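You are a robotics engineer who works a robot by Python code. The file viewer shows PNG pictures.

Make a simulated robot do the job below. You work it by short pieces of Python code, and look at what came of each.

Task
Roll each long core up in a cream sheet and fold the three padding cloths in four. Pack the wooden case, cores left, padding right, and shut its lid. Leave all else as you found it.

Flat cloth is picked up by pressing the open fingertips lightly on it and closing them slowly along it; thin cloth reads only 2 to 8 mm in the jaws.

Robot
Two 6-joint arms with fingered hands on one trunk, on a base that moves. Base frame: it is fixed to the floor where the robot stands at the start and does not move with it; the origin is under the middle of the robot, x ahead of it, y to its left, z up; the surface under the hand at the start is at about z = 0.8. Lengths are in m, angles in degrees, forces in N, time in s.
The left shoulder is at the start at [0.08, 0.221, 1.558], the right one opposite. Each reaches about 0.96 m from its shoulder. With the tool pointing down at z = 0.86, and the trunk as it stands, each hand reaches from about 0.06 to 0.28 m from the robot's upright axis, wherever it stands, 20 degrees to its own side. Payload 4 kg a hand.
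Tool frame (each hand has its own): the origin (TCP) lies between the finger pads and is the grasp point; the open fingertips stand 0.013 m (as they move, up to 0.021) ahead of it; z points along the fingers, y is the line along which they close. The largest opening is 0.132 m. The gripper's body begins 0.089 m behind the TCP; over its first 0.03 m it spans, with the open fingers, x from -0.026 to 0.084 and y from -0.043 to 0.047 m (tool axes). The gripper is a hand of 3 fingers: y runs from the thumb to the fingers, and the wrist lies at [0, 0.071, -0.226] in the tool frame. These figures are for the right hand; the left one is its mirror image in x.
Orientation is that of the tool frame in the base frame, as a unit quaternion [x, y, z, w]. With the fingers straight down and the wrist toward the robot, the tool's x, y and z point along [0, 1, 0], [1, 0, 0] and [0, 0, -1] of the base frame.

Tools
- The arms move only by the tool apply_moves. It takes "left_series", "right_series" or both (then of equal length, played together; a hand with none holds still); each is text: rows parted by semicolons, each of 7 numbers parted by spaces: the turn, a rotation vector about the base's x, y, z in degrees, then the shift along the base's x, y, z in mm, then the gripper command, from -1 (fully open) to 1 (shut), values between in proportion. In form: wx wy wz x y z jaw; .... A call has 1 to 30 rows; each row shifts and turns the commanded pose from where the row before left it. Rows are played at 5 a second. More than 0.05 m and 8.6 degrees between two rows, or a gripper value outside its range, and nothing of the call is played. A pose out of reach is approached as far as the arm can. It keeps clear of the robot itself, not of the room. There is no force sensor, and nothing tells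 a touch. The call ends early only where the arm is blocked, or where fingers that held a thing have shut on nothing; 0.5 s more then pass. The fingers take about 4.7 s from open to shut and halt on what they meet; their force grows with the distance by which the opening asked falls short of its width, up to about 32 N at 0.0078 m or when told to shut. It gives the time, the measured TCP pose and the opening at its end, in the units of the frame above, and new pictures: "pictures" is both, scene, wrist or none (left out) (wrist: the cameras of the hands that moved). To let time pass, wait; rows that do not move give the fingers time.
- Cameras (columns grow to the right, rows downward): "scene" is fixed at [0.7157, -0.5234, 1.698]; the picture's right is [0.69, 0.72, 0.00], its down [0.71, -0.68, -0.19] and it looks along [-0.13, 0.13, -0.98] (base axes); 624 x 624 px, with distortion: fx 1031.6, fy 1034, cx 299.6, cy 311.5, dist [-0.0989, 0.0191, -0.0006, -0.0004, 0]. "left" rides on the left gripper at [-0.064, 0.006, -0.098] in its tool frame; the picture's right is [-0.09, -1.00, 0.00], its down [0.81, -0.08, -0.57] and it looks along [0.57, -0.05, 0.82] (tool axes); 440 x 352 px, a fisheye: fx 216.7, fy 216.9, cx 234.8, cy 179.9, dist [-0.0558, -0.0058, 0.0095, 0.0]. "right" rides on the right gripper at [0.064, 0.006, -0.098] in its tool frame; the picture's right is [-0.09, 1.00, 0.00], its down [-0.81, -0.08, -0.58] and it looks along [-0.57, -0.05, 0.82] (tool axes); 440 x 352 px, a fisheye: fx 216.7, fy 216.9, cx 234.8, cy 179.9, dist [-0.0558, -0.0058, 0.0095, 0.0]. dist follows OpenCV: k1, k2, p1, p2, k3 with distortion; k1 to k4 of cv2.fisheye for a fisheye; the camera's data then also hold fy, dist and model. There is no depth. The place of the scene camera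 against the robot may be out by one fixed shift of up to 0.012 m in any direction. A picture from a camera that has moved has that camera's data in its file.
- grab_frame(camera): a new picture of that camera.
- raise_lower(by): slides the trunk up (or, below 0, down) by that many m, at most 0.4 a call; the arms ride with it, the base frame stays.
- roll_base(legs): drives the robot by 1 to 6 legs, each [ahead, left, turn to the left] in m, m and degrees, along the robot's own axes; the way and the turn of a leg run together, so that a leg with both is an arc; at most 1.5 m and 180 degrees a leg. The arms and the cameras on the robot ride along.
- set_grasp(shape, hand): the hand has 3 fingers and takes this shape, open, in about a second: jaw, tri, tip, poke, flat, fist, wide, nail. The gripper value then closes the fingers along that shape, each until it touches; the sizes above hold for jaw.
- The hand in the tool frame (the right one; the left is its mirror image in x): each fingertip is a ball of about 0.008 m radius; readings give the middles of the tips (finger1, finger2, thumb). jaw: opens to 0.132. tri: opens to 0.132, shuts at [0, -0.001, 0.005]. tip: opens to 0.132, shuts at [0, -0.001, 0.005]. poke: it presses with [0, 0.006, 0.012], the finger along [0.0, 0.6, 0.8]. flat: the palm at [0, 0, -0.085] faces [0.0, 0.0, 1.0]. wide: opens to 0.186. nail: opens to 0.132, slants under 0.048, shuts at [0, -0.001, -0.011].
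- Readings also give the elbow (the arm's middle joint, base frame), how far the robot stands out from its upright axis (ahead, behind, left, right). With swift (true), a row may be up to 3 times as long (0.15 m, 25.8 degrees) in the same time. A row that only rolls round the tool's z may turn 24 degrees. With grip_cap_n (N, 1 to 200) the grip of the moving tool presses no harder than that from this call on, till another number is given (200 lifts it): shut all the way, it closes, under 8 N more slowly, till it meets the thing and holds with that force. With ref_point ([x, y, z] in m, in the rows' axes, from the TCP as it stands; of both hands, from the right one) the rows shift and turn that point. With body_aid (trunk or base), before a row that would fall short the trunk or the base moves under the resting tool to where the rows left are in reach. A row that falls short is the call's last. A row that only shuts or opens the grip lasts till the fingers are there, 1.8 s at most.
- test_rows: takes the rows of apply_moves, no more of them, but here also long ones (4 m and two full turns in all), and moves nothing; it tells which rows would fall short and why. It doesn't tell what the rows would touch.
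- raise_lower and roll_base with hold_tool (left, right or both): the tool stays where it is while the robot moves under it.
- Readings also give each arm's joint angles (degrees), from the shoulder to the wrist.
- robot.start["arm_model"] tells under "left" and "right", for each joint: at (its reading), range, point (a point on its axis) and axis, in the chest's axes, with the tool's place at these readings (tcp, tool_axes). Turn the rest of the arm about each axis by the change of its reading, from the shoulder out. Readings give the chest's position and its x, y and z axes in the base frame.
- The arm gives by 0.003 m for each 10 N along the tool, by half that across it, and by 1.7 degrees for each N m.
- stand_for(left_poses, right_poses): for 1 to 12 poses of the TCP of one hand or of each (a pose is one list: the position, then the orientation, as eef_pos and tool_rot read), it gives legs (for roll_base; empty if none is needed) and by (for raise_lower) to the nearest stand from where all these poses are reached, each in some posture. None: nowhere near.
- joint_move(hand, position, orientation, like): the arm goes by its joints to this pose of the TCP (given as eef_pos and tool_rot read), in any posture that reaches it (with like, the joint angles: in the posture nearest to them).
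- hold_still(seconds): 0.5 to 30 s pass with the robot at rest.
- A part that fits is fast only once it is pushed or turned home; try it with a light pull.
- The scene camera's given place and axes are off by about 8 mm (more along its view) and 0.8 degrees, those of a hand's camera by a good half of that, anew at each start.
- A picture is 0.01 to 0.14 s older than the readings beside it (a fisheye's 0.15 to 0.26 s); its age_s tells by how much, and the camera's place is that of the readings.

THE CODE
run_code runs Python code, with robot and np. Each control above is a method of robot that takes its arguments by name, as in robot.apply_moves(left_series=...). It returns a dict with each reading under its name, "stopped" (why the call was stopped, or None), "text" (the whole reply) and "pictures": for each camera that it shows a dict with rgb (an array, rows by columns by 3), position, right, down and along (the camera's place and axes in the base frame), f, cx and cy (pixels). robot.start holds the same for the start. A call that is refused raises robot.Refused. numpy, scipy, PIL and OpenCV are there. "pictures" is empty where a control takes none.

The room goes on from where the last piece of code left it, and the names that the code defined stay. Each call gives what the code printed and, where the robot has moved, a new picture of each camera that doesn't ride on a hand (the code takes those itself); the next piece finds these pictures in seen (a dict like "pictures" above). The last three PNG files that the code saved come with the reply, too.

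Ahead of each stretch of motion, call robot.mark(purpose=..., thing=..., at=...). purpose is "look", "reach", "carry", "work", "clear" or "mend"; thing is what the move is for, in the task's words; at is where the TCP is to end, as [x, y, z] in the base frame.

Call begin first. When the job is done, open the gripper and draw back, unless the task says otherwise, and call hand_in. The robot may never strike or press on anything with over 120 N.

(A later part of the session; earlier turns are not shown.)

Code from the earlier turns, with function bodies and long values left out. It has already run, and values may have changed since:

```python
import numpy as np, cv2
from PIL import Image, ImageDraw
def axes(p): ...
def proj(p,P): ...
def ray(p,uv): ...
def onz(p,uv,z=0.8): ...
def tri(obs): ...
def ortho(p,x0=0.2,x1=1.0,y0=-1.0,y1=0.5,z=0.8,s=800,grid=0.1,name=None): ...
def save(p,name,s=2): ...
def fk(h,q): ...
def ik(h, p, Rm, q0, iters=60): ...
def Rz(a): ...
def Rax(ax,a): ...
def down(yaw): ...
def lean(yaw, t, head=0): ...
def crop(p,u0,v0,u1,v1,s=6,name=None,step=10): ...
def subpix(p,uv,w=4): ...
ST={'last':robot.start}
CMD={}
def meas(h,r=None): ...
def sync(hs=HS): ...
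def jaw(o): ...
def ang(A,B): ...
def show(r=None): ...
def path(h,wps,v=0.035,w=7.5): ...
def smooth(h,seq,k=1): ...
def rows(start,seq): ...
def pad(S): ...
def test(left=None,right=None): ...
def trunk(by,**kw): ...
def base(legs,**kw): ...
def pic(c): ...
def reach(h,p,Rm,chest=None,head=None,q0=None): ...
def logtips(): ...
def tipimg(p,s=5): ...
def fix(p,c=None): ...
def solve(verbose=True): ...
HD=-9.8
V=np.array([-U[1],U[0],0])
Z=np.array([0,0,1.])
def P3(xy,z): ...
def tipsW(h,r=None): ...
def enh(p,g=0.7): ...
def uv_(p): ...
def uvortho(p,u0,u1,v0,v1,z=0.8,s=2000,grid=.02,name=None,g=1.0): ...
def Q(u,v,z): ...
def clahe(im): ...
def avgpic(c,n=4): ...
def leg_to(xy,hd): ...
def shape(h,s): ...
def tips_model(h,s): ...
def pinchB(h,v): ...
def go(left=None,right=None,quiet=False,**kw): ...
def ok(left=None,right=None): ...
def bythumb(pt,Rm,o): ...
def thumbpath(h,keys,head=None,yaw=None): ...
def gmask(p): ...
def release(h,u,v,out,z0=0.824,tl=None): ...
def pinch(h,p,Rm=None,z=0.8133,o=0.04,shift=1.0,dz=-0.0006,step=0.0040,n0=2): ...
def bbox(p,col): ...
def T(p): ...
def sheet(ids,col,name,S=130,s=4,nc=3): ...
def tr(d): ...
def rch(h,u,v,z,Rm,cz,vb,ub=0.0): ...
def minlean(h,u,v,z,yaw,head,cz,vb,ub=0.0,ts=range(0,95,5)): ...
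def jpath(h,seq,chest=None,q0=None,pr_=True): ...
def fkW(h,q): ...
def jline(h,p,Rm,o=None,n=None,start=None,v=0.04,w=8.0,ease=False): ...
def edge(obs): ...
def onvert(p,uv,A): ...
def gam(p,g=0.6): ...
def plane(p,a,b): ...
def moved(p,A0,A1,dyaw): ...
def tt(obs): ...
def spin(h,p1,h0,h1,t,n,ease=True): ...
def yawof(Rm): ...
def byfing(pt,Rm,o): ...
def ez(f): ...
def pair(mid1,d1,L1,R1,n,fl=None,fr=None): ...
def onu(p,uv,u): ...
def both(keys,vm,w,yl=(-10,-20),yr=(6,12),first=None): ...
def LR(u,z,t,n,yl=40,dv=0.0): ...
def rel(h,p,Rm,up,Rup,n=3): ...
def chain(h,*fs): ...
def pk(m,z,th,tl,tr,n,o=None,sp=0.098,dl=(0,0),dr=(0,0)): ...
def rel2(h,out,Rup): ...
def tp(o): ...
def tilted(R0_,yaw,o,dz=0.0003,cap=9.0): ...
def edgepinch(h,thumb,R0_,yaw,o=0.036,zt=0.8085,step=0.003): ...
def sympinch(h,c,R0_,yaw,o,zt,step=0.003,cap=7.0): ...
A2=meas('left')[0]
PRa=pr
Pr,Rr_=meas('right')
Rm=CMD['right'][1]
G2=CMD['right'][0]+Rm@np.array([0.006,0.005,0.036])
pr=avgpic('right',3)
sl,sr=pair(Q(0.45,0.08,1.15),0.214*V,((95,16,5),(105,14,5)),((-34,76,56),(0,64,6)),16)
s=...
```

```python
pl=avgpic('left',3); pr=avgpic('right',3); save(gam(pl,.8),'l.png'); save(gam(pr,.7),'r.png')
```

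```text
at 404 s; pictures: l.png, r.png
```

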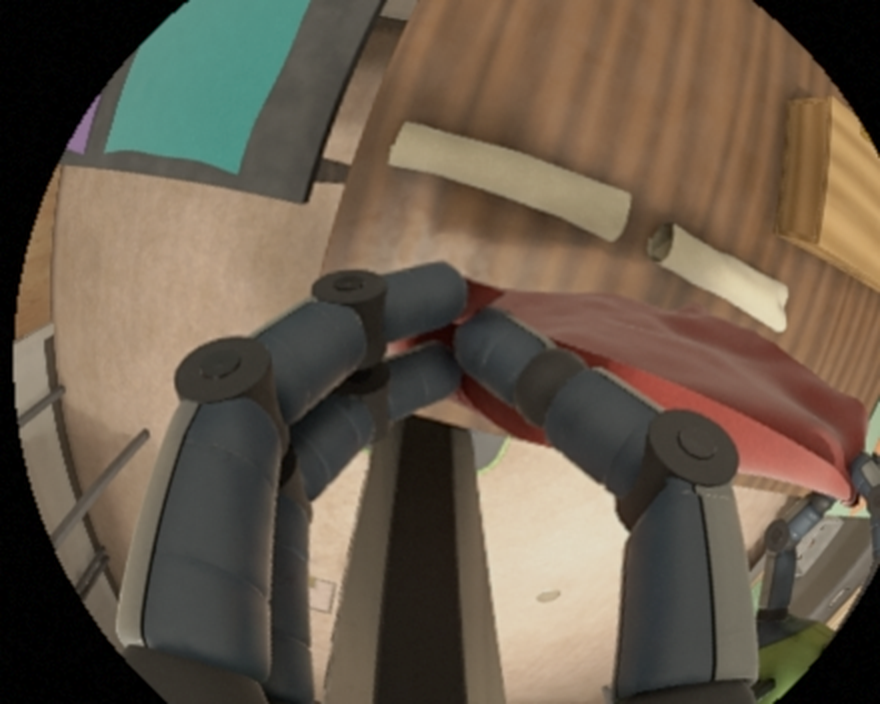

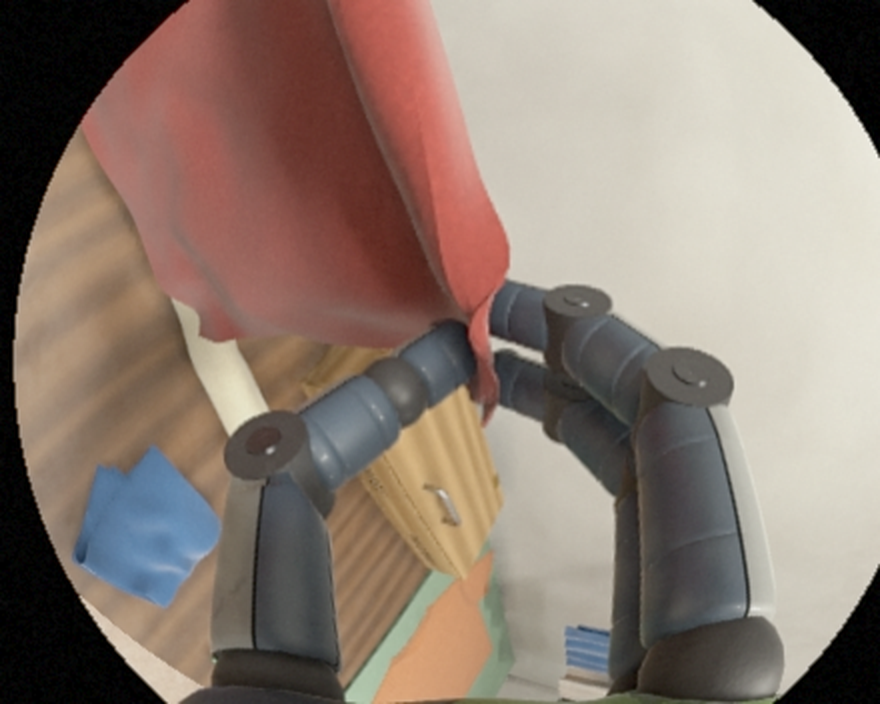

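```python
for uv in [(100,168),(82,145),(62,100),(42,62)]: print(uv,T(onu(pr,uv,0.46)).round(3))
def LR(u,z,tl,tr,n,vm=0.08,w=0.215,yl=110,dul=0.0,yr=0):
    return (Q(u+dul,vm+w/2,z),lean(HD+yl,tl,HD+5),None,n),(Q(u,vm-w/2,z),lean(HD+yr,tr,HD+4),None,n)
K=[LR(0.455,1.075,12,53,4),LR(0.415,1.03,10,46,3),LR(0.345,0.975,8,37,4),LR(0.275,0.935,6,30,5)]
sl,sr=smooth('left',path('left',[k[0] for k in K]),2),smooth('right',path('right',[k[1] for k in K]),2)
for h,s in (('left',sl),('right',sr)):
    j=jpath(h,s,pr_=False); print([np.round(q).astype(int).tolist() for q,e in j[::4]+j[-1:]],round(max(e for q,e in j),3))
if ok(sl,sr):
    robot.mark(purpose='work',thing='first fold of the red padding cloth',at=sr[-1][0].tolist())
    go(sl,sr)
    pl=avgpic('left',3); pr=avgpic('right',3); save(gam(pr,.7),'r.png'); save(gam(pl,.7),'l.png')
    A=[uvortho(p,0.22,0.5,-0.12,0.28,z=0.803,s=2000,grid=.02) for p in (pl,pr)]; Image.fromarray(np.hstack(A)).save('o.png')
```

```text
(100, 168) [ 0.46  -0.045  0.958]
(82, 145) [ 0.46  -0.014  0.921]
(62, 100) [0.46  0.059 0.884]
(42, 62) [0.46  0.158 0.788]
[[-6, -6, 0, 128, 34, -92, 119], [-7, -11, 0, 120, 33, -81, 116], [-8, -20, 0, 119, 34, -73, 112], [-10, -29, 0, 117, 36, -65, 109], [-12, -34, 0, 116, 37, -59, 107]] 0.0
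[[-26, -20, 0, 132, -4, -91, 23], [-26, -17, 0, 122, -1, -94, 24], [-29, -22, 0, 119, 2, -95, 28], [-34, -26, 0, 116, 5, -94, 33], [-39, -29, 0, 115, 8, -93, 38]] 0.0
16 rows: every row is in reach
left fingertips at the last pose, as now bent (base frame): [[0.313, 0.149, 0.932], [0.29, 0.143, 0.93], [0.304, 0.133, 0.933]]
right fingertips at the last pose, as now bent (base frame): [[0.276, -0.062, 0.937], [0.273, -0.086, 0.937], [0.261, -0.072, 0.933]]
t 408.8 stopped None base [0.0084, 0.061, -9.9] chest z 1.5731
left [0.3028 0.1385 0.9357] err mm [-0.1  0.5  0.7] ang 0.3 open 0.0052 q [-12, -35, 0, 117, 38, -59, 106]
right [ 0.2658 -0.0732  0.9364] err mm [-0.5  0.7  1.4] ang 0.1 open 0.0067 q [-40, -29, 0, 115, 8, -93, 39]
at 409 s; pictures: scene, r.png, l.png, o.png
```

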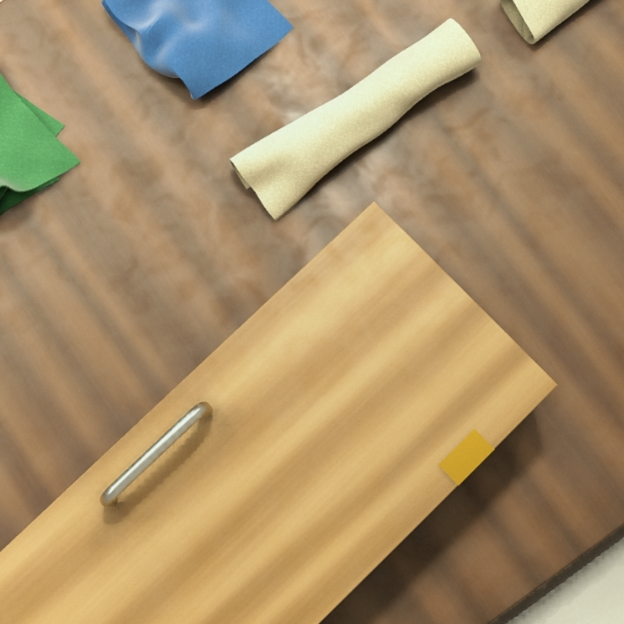

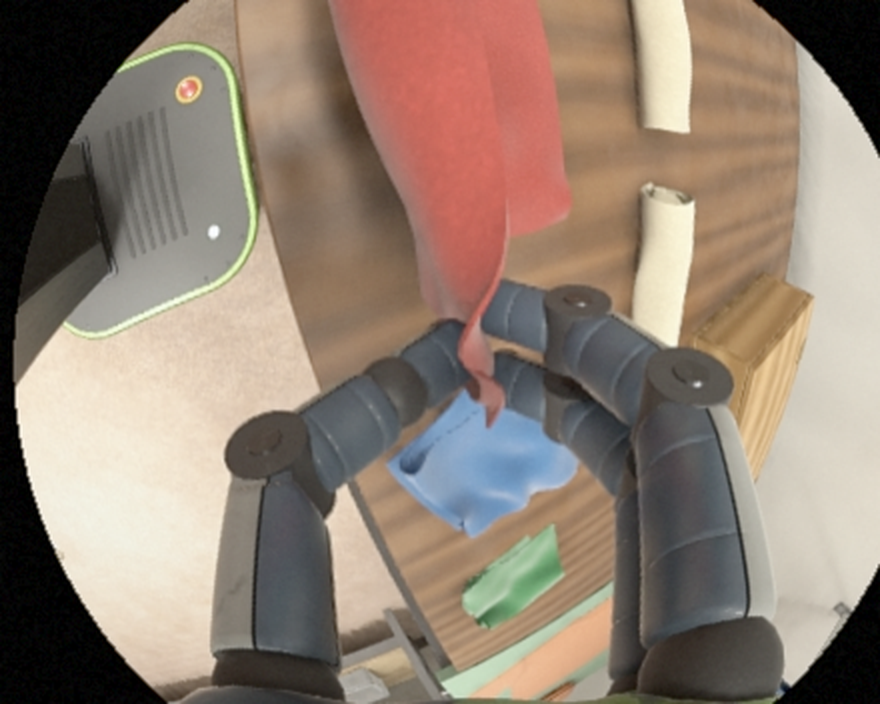

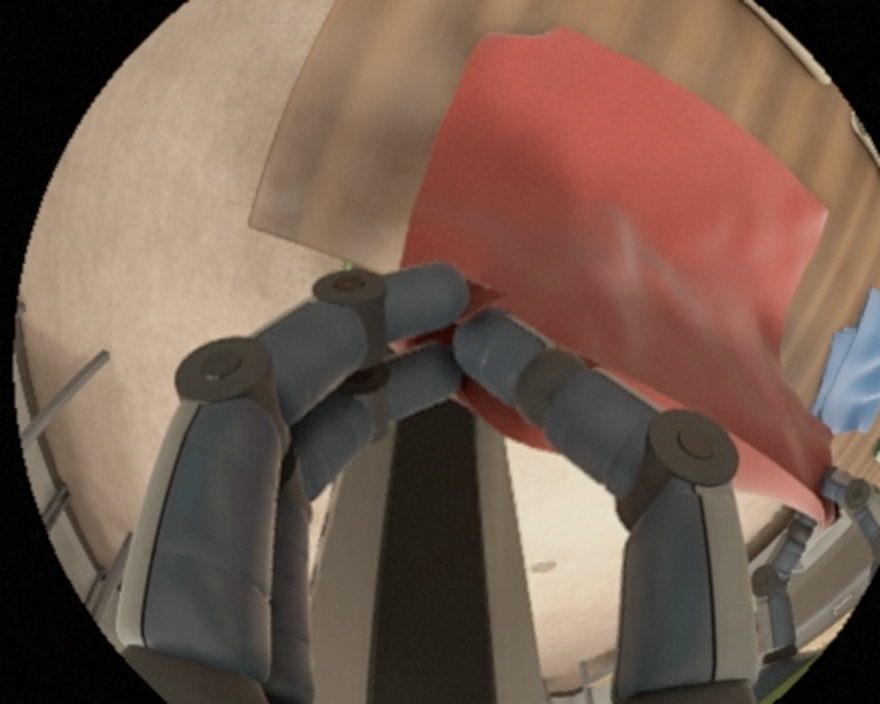

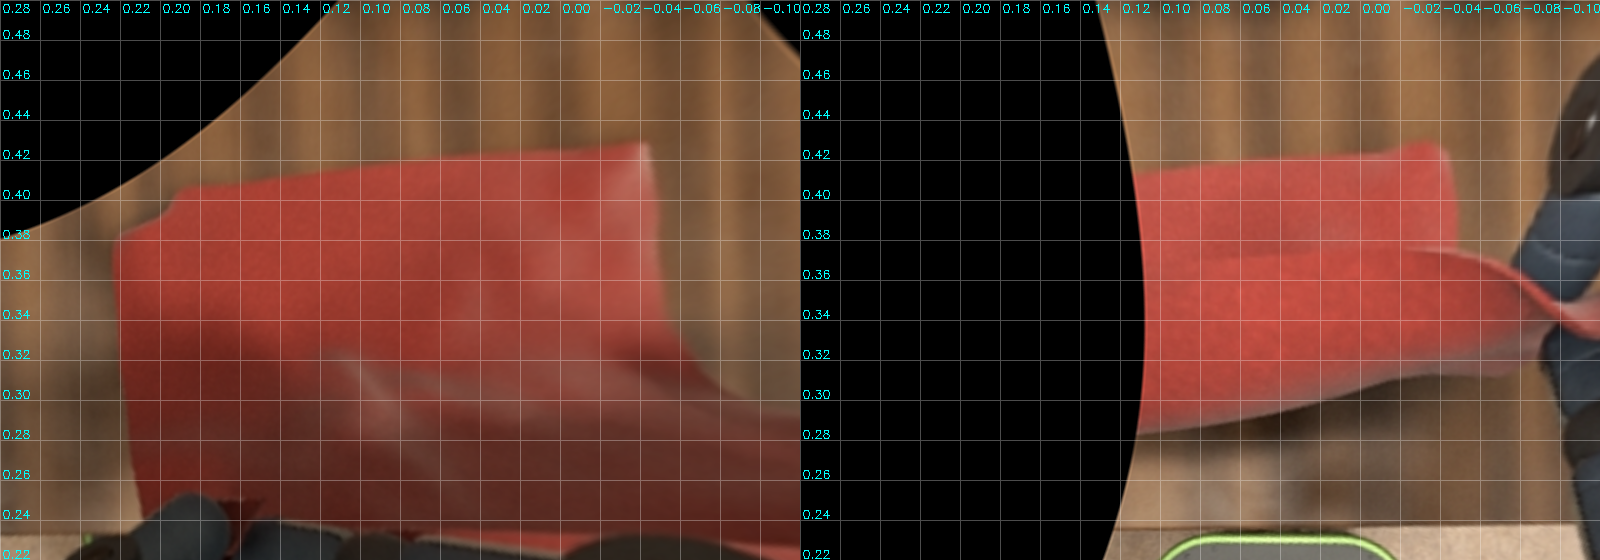

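```python
KL=[((0.252,0.186,0.897),6,112,3),((0.300,0.186,0.888),5,118,2),((0.332,0.186,0.869),4,124,2),((0.350,0.186,0.846),3,128,2)]
KR=[((0.270,-0.028,0.913),26,1,3),((0.333,-0.026,0.906),23,3,2),((0.371,-0.025,0.881),16,5,2),((0.393,-0.024,0.851),9,6,2)]
sl=smooth('left',path('left',[(Q(*p),lean(HD+y,t,HD+5),None,n) for p,t,y,n in KL]),1); sr=smooth('right',path('right',[(Q(*p),lean(HD+y,t,HD+4),None,n) for p,t,y,n in KR]),1)
print([round(np.linalg.norm(a[0]-b[0]),3) for a,b in zip(sl,sr)])
if ok(sl,sr):
    robot.mark(purpose='work',thing='first fold of the red padding cloth',at=sr[-1][0].tolist())
    go(sl,sr)
    pl=avgpic('left',3); pr=avgpic('right',3); save(gam(pr,.7),'r.png'); save(gam(pl,.7),'l.png')
    A=[uvortho(p,0.22,0.5,-0.12,0.28,z=0.805,s=2000,grid=.02) for p in (pl,pr)]; Image.fromarray(np.hstack(A)).save('o.png')
```

```text
[np.float64(0.215), np.float64(0.215), np.float64(0.215), np.float64(0.215), np.float64(0.215), np.float64(0.215), np.float64(0.215), np.float64(0.215), np.float64(0.214)]
9 rows: every row is in reach
left fingertips at the last pose, as now bent (base frame): [[0.383, 0.137, 0.843], [0.362, 0.126, 0.842], [0.379, 0.119, 0.844]]
right fingertips at the last pose, as now bent (base frame): [[0.392, -0.078, 0.85], [0.39, -0.102, 0.85], [0.377, -0.089, 0.851]]
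t 411.4 stopped None base [0.0084, 0.061, -9.9] chest z 1.5731
left [0.3766 0.1244 0.8465] err mm [0.  0.7 0.5] ang 0.3 open 0.005 q [-11, -20, 0, 93, 36, -43, 118]
right [ 0.3828 -0.0897  0.8528] err mm [-0.4  0.8  1.8] ang 0.3 open 0.0066 q [-22, 2, 0, 75, 8, -107, 16]
at 411 s; pictures: scene, r.png, l.png, o.png
```

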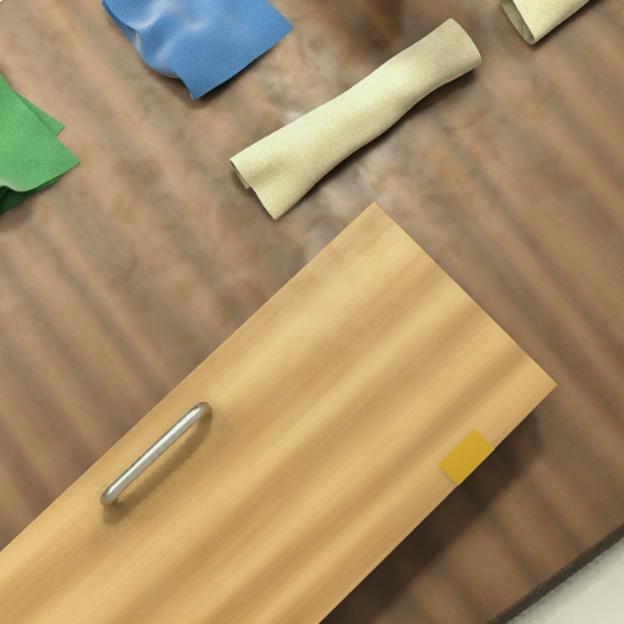

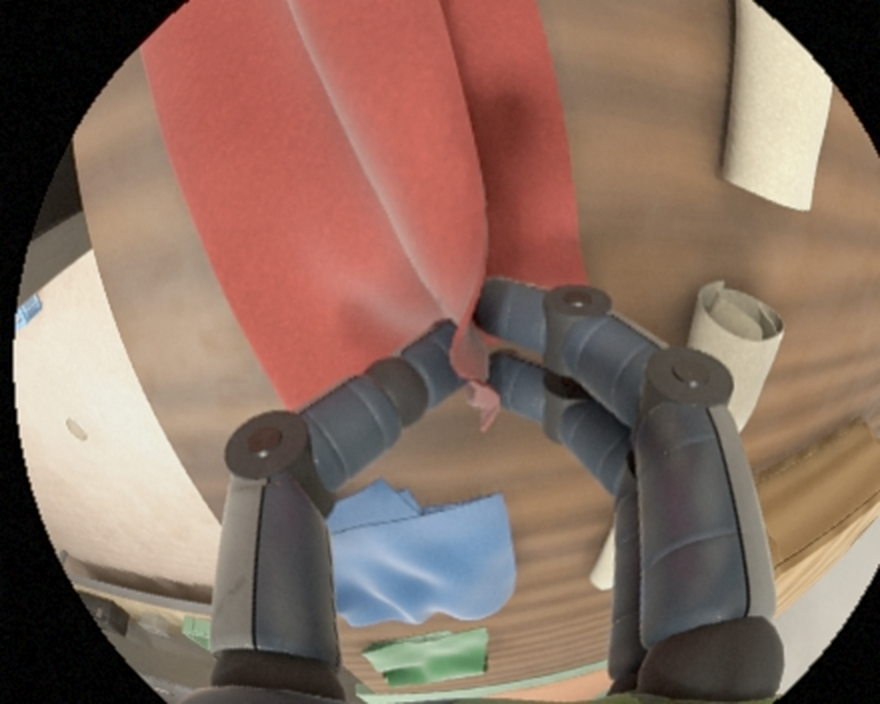

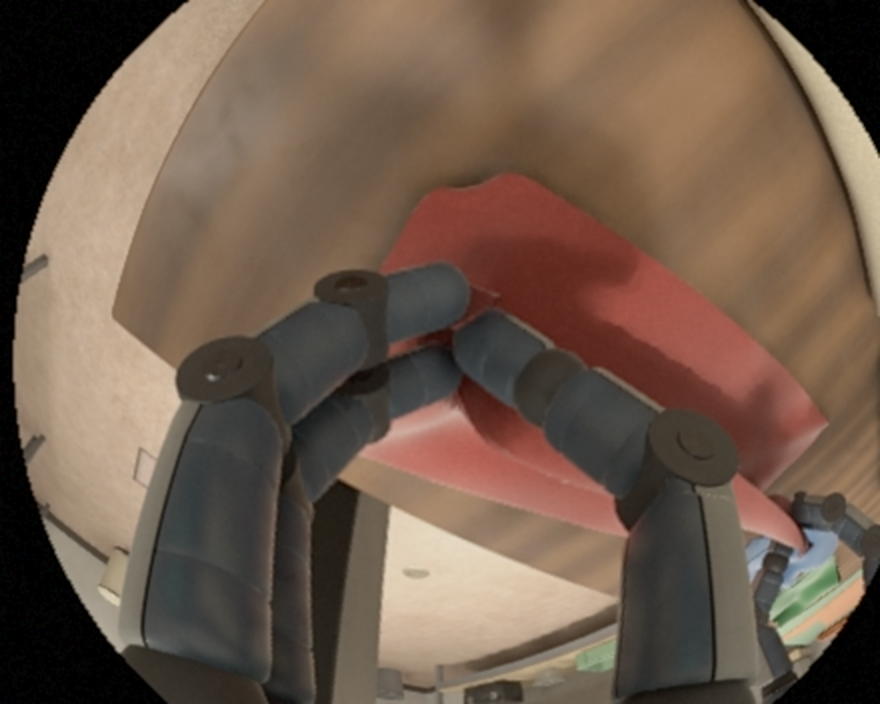

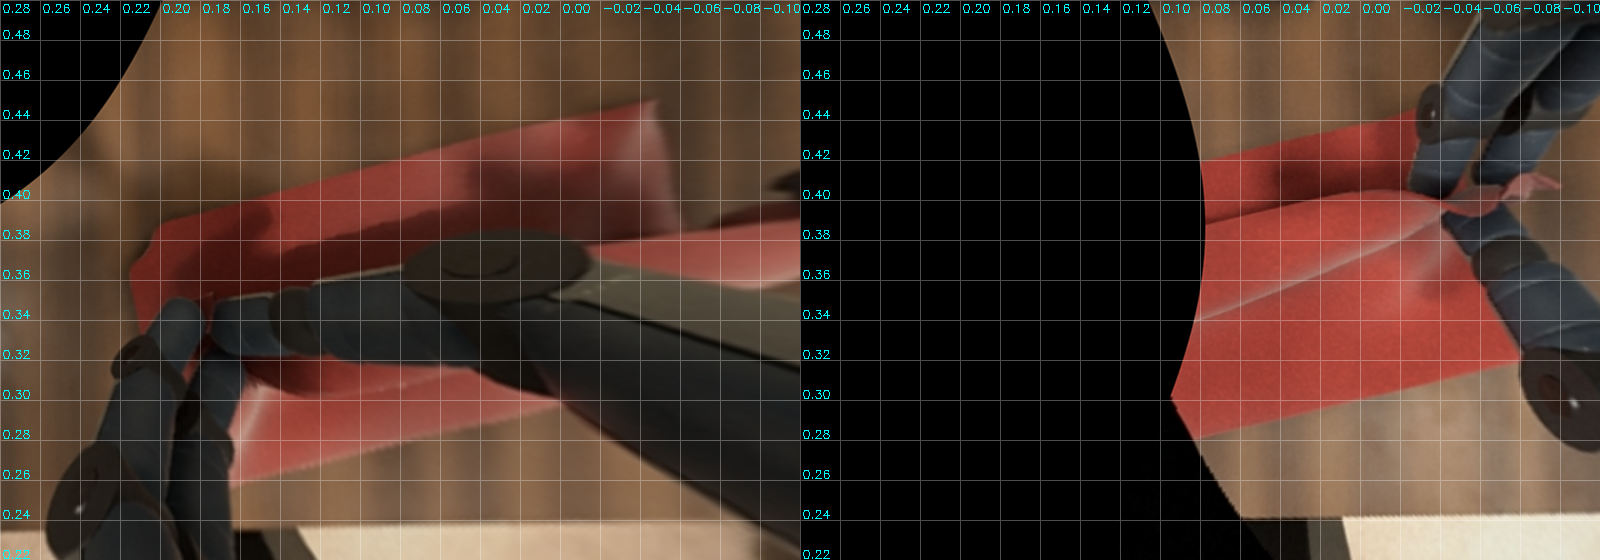

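```python
Rr1=lean(HD+12,4,HD+10); Rl1=lean(HD+135,2,HD+5)
CMD['right'][2]=0.0; CMD['left'][2]=0.0
pR=Q(0.423,-0.033,0); pL=Q(0.364,0.174,0); y=Rz(HD+12)@np.array([1,0,0.]); xl=Rz(HD+45)@np.array([1,0,0.])
sr=path('right',[(P3(pR-0.008*y,0.837),Rr1,0.0,2),(P3(pR,0.823),None,0.0,2),(None,None,0.006,1),(P3(pR+0.010*y,0.823),None,0.026,4),(P3(pR+0.016*y,0.842),None,None,2),(Q(0.40,-0.02,0.905),lean(HD+5,22,HD+5),0.03,3)])
sl=path('left',[(P3(pL-0.004*xl,0.835),Rl1,0.0,2),(P3(pL,0.823),None,0.0,2),(None,None,0.005,1),(P3(pL+0.003*xl,0.823),None,0.03,4),(P3(pL+0.008*xl,0.845),None,None,2),(Q(0.36,0.19,0.91),lean(HD+118,6,HD+5),0.03,3)])
if ok(sl,sr):
    robot.mark(purpose='work',thing='first fold of the red padding cloth',at=P3(pR,0.823).tolist())
    go(sl,sr)
    pl=avgpic('left',3); pr=avgpic('right',3); save(gam(pr,.7),'r.png'); save(gam(pl,.7),'l.png')
    A=[uvortho(p,0.22,0.5,-0.12,0.28,z=0.806,s=2000,grid=.02) for p in (pl,pr)]; Image.fromarray(np.hstack(A)).save('o.png')
```

```text
14 rows: every row is in reach
left fingertips at the last pose, as now bent (base frame): [[0.396, 0.138, 0.907], [0.373, 0.13, 0.905], [0.389, 0.121, 0.91]]
right fingertips at the last pose, as now bent (base frame): [[0.4, -0.075, 0.906], [0.398, -0.099, 0.906], [0.385, -0.086, 0.903]]
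t 414.8 stopped None base [0.0084, 0.061, -9.9] chest z 1.5731
left [0.3868 0.1261 0.9101] err mm [-0.3  0.1  0.1] ang 0.2 open 0.0304 q [-8, -23, 0, 105, 37, -57, 111]
right [ 0.3906 -0.0867  0.9068] err mm [-0.2  1.1  1.8] ang 0.3 open 0.0294 q [-25, -7, 0, 94, 6, -105, 20]
at 415 s; pictures: scene, r.png, l.png, o.png
```

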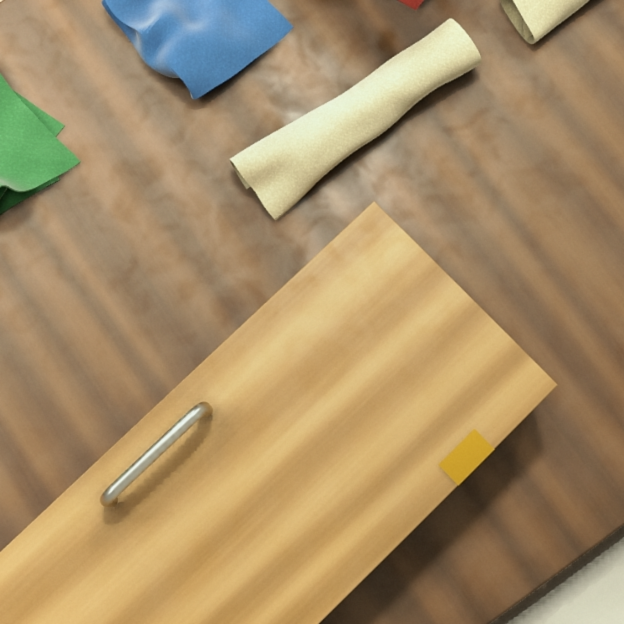

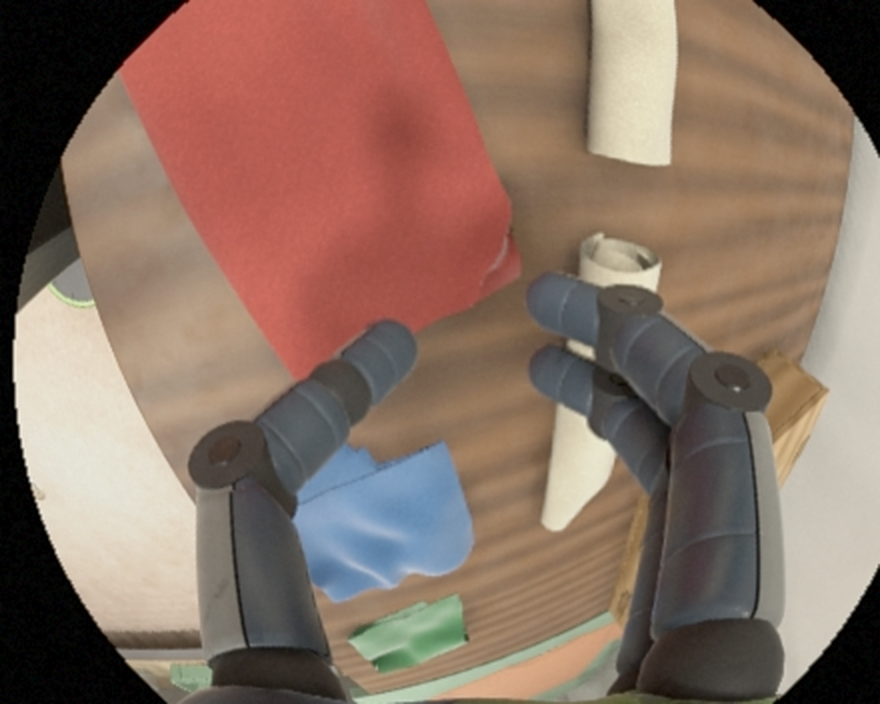

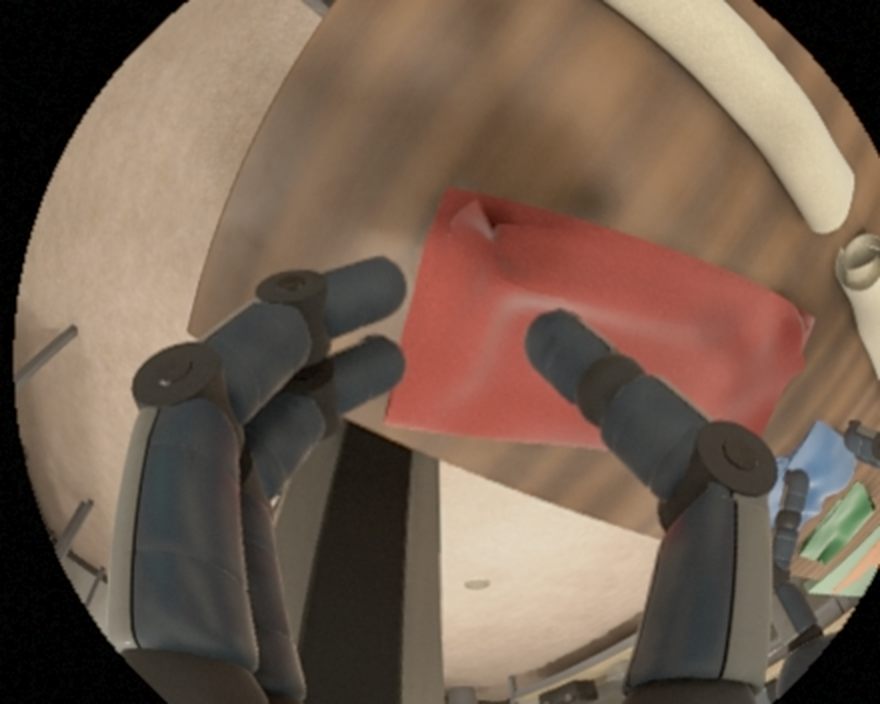

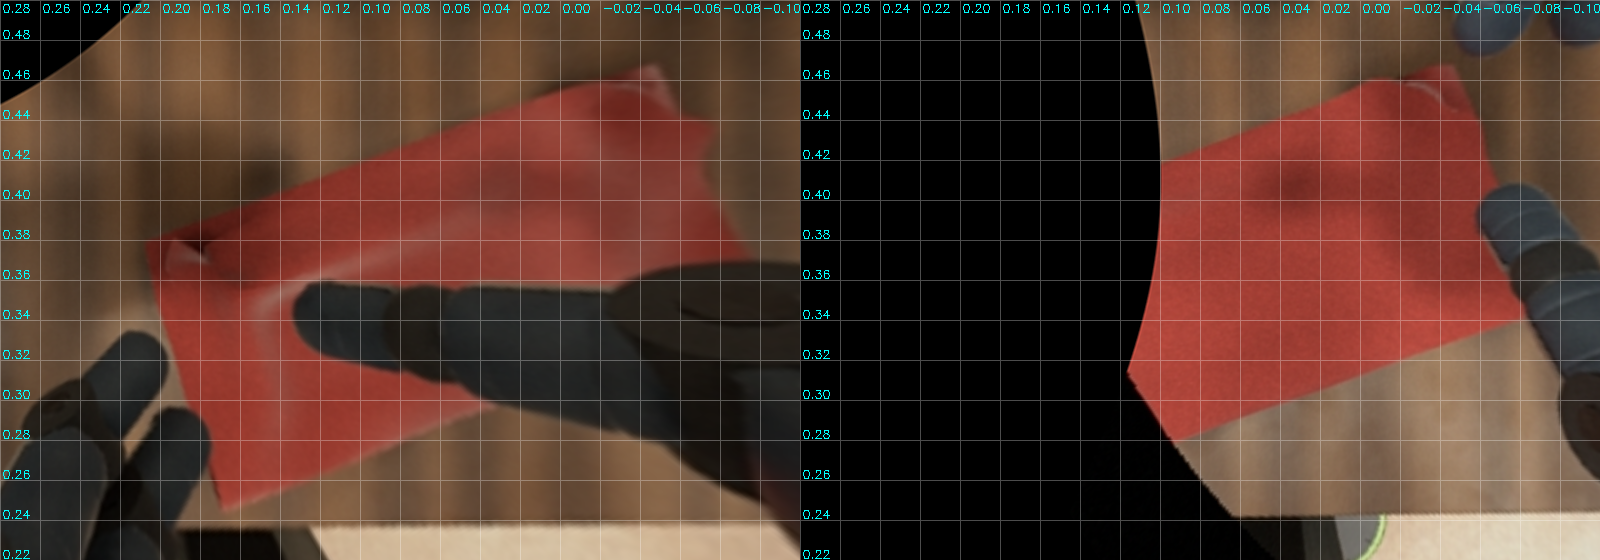

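```python
import inspect
show()
ps=pic('scene'); pl=pic('left'); prr=pic('right')
print(type(ps), ps.keys() if isinstance(ps,dict) else ps)
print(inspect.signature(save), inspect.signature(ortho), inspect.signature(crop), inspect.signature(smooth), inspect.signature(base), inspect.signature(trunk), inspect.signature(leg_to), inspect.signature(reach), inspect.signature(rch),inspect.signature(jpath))
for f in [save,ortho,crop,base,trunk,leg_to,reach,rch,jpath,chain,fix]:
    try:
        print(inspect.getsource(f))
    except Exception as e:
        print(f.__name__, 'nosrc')
```

```text
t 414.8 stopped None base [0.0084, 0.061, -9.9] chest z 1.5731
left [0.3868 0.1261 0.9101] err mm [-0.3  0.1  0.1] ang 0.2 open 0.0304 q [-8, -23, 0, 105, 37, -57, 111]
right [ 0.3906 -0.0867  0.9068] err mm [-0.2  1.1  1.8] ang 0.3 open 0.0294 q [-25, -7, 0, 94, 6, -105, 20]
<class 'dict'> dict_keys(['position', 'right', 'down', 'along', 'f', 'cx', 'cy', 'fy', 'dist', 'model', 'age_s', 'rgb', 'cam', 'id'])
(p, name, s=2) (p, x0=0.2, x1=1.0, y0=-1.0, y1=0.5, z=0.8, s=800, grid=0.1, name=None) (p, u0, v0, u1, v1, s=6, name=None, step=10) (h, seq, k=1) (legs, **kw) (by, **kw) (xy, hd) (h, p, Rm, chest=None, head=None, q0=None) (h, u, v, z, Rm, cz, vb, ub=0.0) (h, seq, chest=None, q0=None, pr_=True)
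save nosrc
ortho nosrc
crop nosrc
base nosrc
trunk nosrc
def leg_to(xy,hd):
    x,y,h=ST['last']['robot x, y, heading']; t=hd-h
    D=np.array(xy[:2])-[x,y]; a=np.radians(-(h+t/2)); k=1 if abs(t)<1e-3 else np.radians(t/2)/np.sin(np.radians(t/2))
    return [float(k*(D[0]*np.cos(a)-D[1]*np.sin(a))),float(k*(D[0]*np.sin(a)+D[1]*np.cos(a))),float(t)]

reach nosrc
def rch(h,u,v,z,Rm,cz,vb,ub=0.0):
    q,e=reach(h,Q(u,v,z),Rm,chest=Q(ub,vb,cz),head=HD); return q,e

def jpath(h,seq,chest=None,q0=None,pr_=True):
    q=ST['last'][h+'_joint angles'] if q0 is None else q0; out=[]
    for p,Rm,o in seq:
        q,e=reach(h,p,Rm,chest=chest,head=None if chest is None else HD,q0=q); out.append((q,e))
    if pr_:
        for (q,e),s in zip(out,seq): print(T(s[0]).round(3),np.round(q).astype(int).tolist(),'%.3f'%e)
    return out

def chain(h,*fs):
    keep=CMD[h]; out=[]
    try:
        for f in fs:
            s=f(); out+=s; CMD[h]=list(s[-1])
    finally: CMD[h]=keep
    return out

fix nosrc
at 415 s; pictures: none, as the robot has not moved
```

```python
save(ps,'a.png',1.5) if False else None
from PIL import Image
Image.fromarray(ps['rgb']).resize((936,936)).save('a.png')
Image.fromarray(np.hstack([pl['rgb'],prr['rgb']])).resize((1760,704)).save('b.png')
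_=uvortho(prr,0.2,0.6,-0.25,0.3,z=0.803,s=1600,name='c.png')
```

```text
at 415 s; pictures: a.png, b.png, c.png
```

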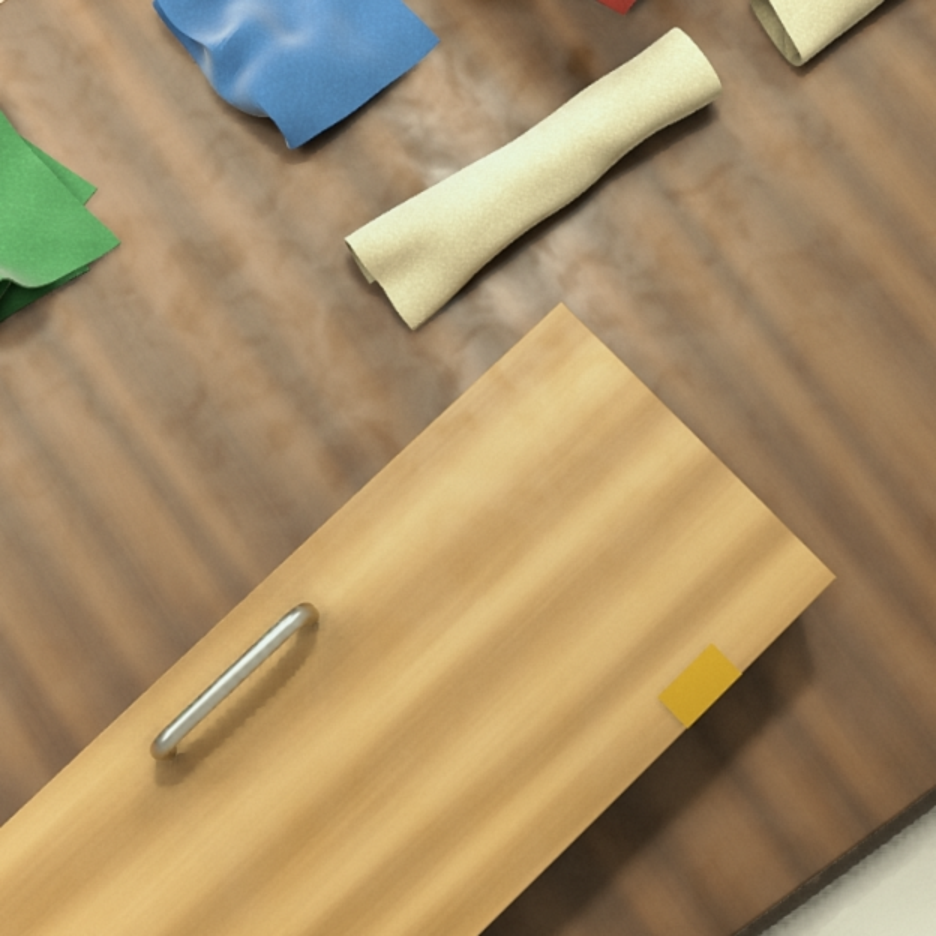

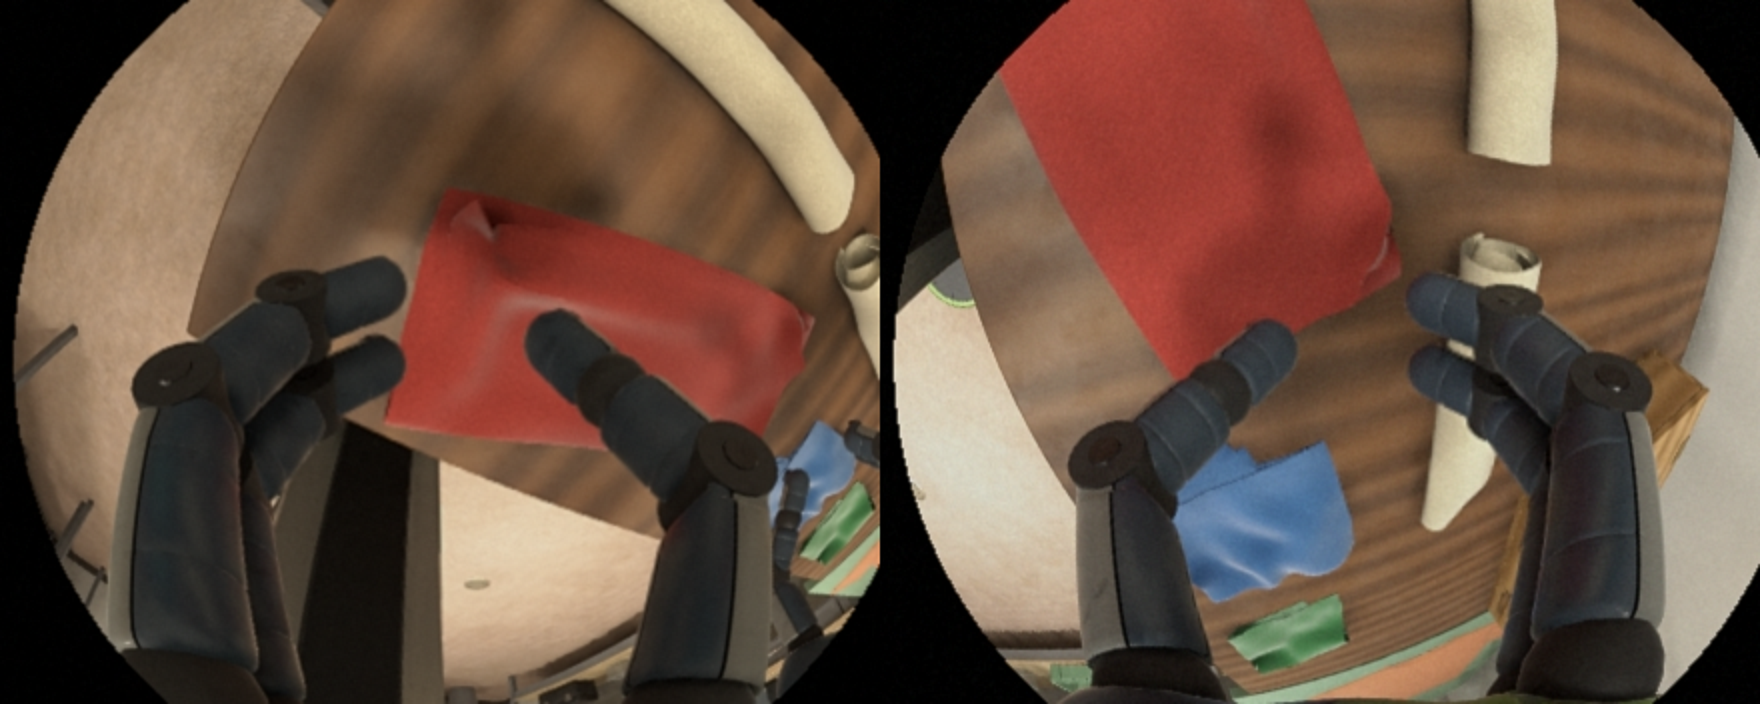

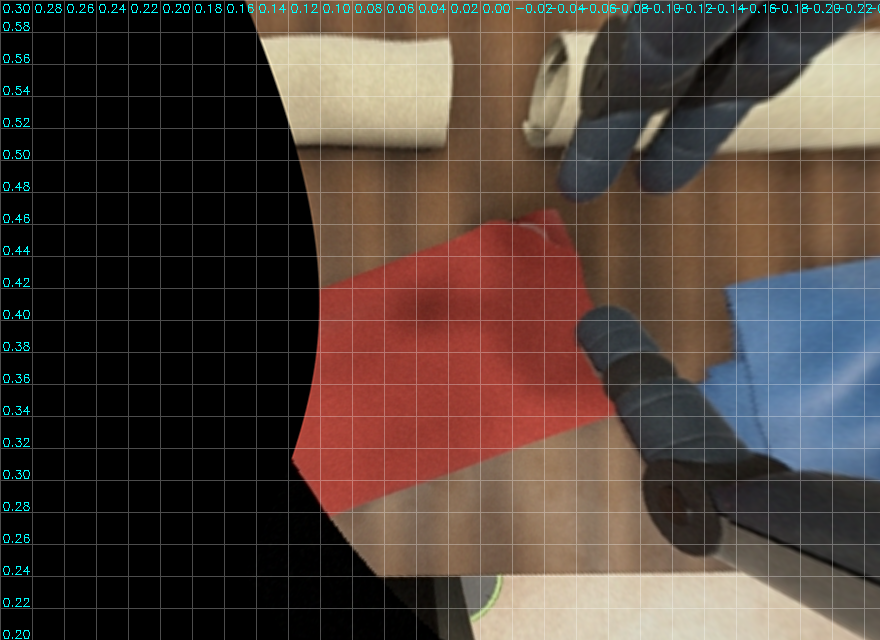

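```python
import time
def RR(yaw,side,fwd,fh=0):
    # yaw: closing direction (base deg); side: lean of fingers toward +y(left) ; fwd: lean toward heading fh
    return Rax(Rz(fh)@np.array([0,-1,0.]),fwd)@Rax(Rz(fh)@np.array([1,0,0.]),side)@down(yaw)
q0s={'left':[[0,30,0,60,0,-100,0],[10,30,0,60,30,-80,100]],'right':[[0,30,0,60,0,-100,0],[-10,30,0,60,-30,-80,-140],[-10,30,0,60,-30,-80,140]]}
def best(h,p,Rm,ch,hd):
    b=None
    for q0 in q0s[h]:
        q,e=reach(h,p,Rm,chest=ch,head=hd,q0=q0)
        if b is None or e<b[1]-1e-5: b=(q,e)
    return b
for (ub,vb,hd) in [(0.0,-0.38,-10),(0.05,-0.38,-25),(0.08,-0.38,-25)]:
  for cz in (1.3,1.2):
    ch=Q(ub,vb,cz); print('base',ub,vb,hd,cz)
    for x,z in ((0.75,0.96),(0.63,0.87)):
        for fwd in (20,40):
            o=[]
            for h,yaw,side,y in (('left',0,-25,-0.68),('right',0,25,-0.78),('right',-170,25,-0.78)):
                q,e=best(h,np.array([x,y,z]),RR(yaw,side,fwd),ch,hd); o.append('%s %.3f'%(np.round(q).astype(int).tolist(),e))
            print('  ',x,z,fwd,' | '.join(o))
```

```text
base 0.0 -0.38 -10 1.3
   0.75 0.96 20 [-21, 67, 0, 30, 26, -101, 22] 0.095 | [9, 68, 0, 27, 11, -115, -29] 0.095 | [14, 75, 0, 2, 71, -48, 113] 0.009
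   0.75 0.96 40 [-24, 66, 0, 28, 16, -85, 18] 0.044 | [11, 68, 0, 24, 16, -100, -36] 0.046 | [15, 53, 0, 37, 83, -51, 106] 0.000
   0.63 0.87 20 [-26, 59, 0, 29, 28, -94, 24] 0.025 | [13, 59, 0, 28, 10, -115, -33] 0.022 | [18, 37, 0, 61, 59, -63, 134] 0.000
   0.63 0.87 40 [-30, 50, 0, 43, 16, -83, 23] 0.000 | [15, 47, 0, 49, 17, -106, -38] 0.000 | [21, 29, 0, 65, 81, -57, 110] 0.000
base 0.0 -0.38 -10 1.2
   0.75 0.96 20 [-21, 87, 0, 2, 25, -96, 19] 0.094 | [9, 77, 0, 24, 11, -115, -28] 0.085 | [14, 69, 0, 30, 56, -60, 138] 0.000
   0.75 0.96 40 [-24, 86, 0, 2, 17, -79, 16] 0.035 | [11, 73, 0, 30, 17, -110, -32] 0.032 | [15, 53, 0, 52, 71, -54, 126] 0.000
   0.63 0.87 20 [-26, 73, 0, 16, 29, -96, 24] 0.004 | [13, 75, 0, 12, 10, -115, -33] 0.001 | [18, 40, 0, 73, 54, -71, 147] 0.000
   0.63 0.87 40 [-30, 52, 0, 56, 16, -98, 27] 0.000 | [15, 50, 0, 61, 18, -115, -33] 0.033 | [21, 30, 0, 79, 72, -60, 128] 0.000
base 0.05 -0.38 -25 1.3
   0.75 0.96 20 [-7, 70, 0, 20, 28, -99, 21] 0.000 | [-6, 69, 0, 27, 11, -115, -28] 0.102 | [-2, 75, 0, 2, 70, -47, 115] 0.016
   0.75 0.96 40 [-10, 50, 0, 59, 17, -99, 23] 0.000 | [-5, 68, 0, 23, 16, -100, -35] 0.053 | [-1, 55, 0, 33, 85, -50, 104] 0.000
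   0.63 0.87 20 [-13, 40, 0, 65, 30, -108, 34] 0.000 | [-3, 60, 0, 27, 10, -114, -32] 0.028 | [2, 38, 0, 59, 59, -61, 134] 0.000
   0.63 0.87 40 [-18, 29, 0, 80, 16, -98, 30] 0.000 | [-1, 48, 0, 46, 17, -105, -37] 0.000 | [4, 29, 0, 64, 81, -55, 110] 0.000
base 0.05 -0.38 -25 1.2
   0.75 0.96 20 [-7, 72, 0, 33, 30, -112, 29] 0.000 | [-6, 75, 0, 28, 12, -115, -26] 0.090 | [-2, 73, 0, 23, 58, -57, 135] 0.000
   0.75 0.96 40 [-10, 56, 0, 64, 18, -110, 27] 0.000 | [-5, 74, 0, 27, 17, -109, -32] 0.040 | [-1, 55, 0, 50, 72, -53, 125] 0.000
   0.63 0.87 20 [-13, 44, 0, 74, 33, -115, 41] 0.029 | [-3, 73, 0, 17, 11, -115, -32] 0.008 | [2, 40, 0, 71, 53, -70, 147] 0.000
   0.63 0.87 40 [-18, 35, 0, 88, 17, -112, 34] 0.000 | [-1, 51, 0, 58, 19, -115, -33] 0.023 | [4, 31, 0, 78, 71, -59, 128] 0.000
base 0.08 -0.38 -25 1.3
   0.75 0.96 20 [-8, 58, 0, 45, 30, -109, 28] 0.000 | [-6, 66, 0, 31, 12, -115, -27] 0.072 | [-2, 59, 0, 35, 59, -56, 133] 0.000
   0.75 0.96 40 [-12, 45, 0, 69, 17, -104, 26] 0.000 | [-4, 66, 0, 26, 17, -101, -35] 0.024 | [0, 46, 0, 50, 78, -51, 114] 0.000
   0.63 0.87 20 [-14, 35, 0, 73, 31, -110, 37] 0.000 | [-3, 67, 0, 12, 10, -107, -34] 0.001 | [3, 32, 0, 69, 58, -64, 137] 0.000
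   0.63 0.87 40 [-19, 25, 0, 86, 16, -100, 32] 0.000 | [0, 42, 0, 59, 17, -110, -36] 0.000 | [5, 24, 0, 72, 79, -57, 113] 0.000
base 0.08 -0.38 -25 1.2
   0.75 0.96 20 [-8, 64, 0, 50, 32, -115, 35] 0.025 | [-6, 76, 0, 26, 12, -115, -26] 0.070 | [-2, 61, 0, 47, 52, -64, 146] 0.000
   0.75 0.96 40 [-12, 51, 0, 73, 18, -114, 29] 0.000 | [-4, 86, 0, 2, 17, -97, -36] 0.014 | [0, 49, 0, 62, 68, -56, 131] 0.000
   0.63 0.87 20 [-14, 40, 0, 81, 35, -115, 45] 0.045 | [-3, 61, 0, 41, 12, -115, -29] 0.100 | [3, 36, 0, 80, 53, -72, 150] 0.000
   0.63 0.87 40 [-19, 32, 0, 94, 17, -114, 37] 0.000 | [0, 45, 0, 69, 19, -115, -31] 0.058 | [5, 27, 0, 85, 70, -61, 131] 0.000
at 415 s; pictures: none, as the robot has not moved
```

```python
axr=np.array([0.331,-0.944]); nrm=np.array([0.944,0.331])
m_=np.array([0.293,0.038])+0.025*nrm
yr=HD+np.degrees(np.arctan2(axr[1],axr[0])); print('yaw',yr-HD,m_)
Rp=lean(yr,0.8,yr); pP=Q(m_[0],m_[1],0.8122)
Rh=lean(HD-145,8,HD-55); pH=Q(0.40,0.035,0.995)
RL=lean(HD+35,66,HD-55); pG=pH-0.097*Z
pW=pG-0.19*RL[:,2]
print('wait',T(pW))
for h,p,Rm in (('right',pP,Rp),('right',pH,Rh),('left',pG,RL),('left',pW,RL)):
    q,e=reach(h,p,Rm,q0=ST['last'][h+'_joint angles']); print(h,T(p).round(3),np.round(q),round(e,4))
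sl=jline('left',pW,RL,0.07)
print(len(sl)); _=jpath('left',sl)
sr=path('right',[(Q(0.35,0.02,0.885),lean(HD-45,8,HD),0.05),(P3(pP,0.835),Rp,0.064)])
print(len(sr)); _=jpath('right',sr)
```

```text
yaw -70.67751762094402 [0.3166   0.046275]
wait [0.30044225 0.1771832  0.97527996]
right [0.317 0.046 0.812] [-28.  -7.   0.  75.  42. -69.  82.] 0.0
right [0.4   0.035 0.995] [-35. -11.   0. 111.  -7. -60. 172.] 0.0354
left [0.4   0.035 0.898] [ -9.  -7.   0.  66.  75. -80. -13.] 0.0
left [0.3   0.177 0.975] [  32.  -24.    0.   95.   56. -115.  -18.] 0.0177
jline: target error left 0.0177 [  32.  -24.    0.   95.   56. -115.  -18.]
16
[0.356 0.202 0.905] [-6, -22, 0, 104, 38, -61, 103] 0.000
[0.352 0.212 0.901] [-3, -22, 0, 103, 39, -65, 95] 0.000
[0.349 0.219 0.897] [-1, -22, 0, 103, 40, -68, 87] 0.000
[0.346 0.224 0.894] [2, -22, 0, 102, 42, -72, 79] 0.000
[0.342 0.228 0.892] [4, -22, 0, 102, 43, -76, 71] 0.000
[0.339 0.229 0.891] [7, -23, 0, 101, 44, -80, 63] 0.000
[0.336 0.228 0.892] [9, -23, 0, 101, 45, -84, 54] 0.000
[0.333 0.225 0.893] [12, -23, 0, 100, 47, -88, 46] 0.000
[0.33  0.221 0.896] [14, -23, 0, 99, 48, -91, 38] 0.000
[0.327 0.215 0.901] [17, -23, 0, 99, 49, -95, 30] 0.000
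[0.323 0.209 0.908] [19, -23, 0, 98, 50, -99, 22] 0.000
[0.32  0.202 0.918] [22, -23, 0, 97, 51, -103, 14] 0.000
[0.316 0.195 0.929] [24, -23, 0, 97, 53, -107, 6] 0.000
[0.311 0.188 0.942] [27, -24, 0, 96, 54, -110, -2] 0.000
[0.306 0.182 0.958] [29, -24, 0, 95, 55, -114, -10] 0.000
[0.3   0.177 0.975] [32, -24, 0, 95, 56, -115, -18] 0.018
11
[ 0.393 -0.014  0.902] [-24, -6, 0, 92, 10, -104, 26] 0.000
[ 0.386 -0.009  0.899] [-24, -6, 0, 92, 15, -103, 33] 0.000
[ 0.379 -0.003  0.896] [-24, -6, 0, 91, 19, -102, 40] 0.000
[0.371 0.003 0.894] [-24, -6, 0, 91, 23, -100, 46] 0.000
[0.364 0.009 0.891] [-24, -7, 0, 91, 27, -98, 53] 0.000
[0.357 0.014 0.888] [-23, -7, 0, 90, 30, -95, 59] 0.000
[0.35  0.02  0.885] [-23, -8, 0, 90, 34, -92, 64] 0.000
[0.342 0.027 0.872] [-24, -8, 0, 88, 36, -87, 70] 0.000
[0.333 0.033 0.86 ] [-25, -8, 0, 86, 38, -82, 75] 0.000
[0.325 0.04  0.847] [-27, -8, 0, 84, 40, -77, 80] 0.000
[0.317 0.046 0.835] [-28, -8, 0, 81, 41, -72, 85] 0.000
at 415 s; pictures: none, as the robot has not moved
```

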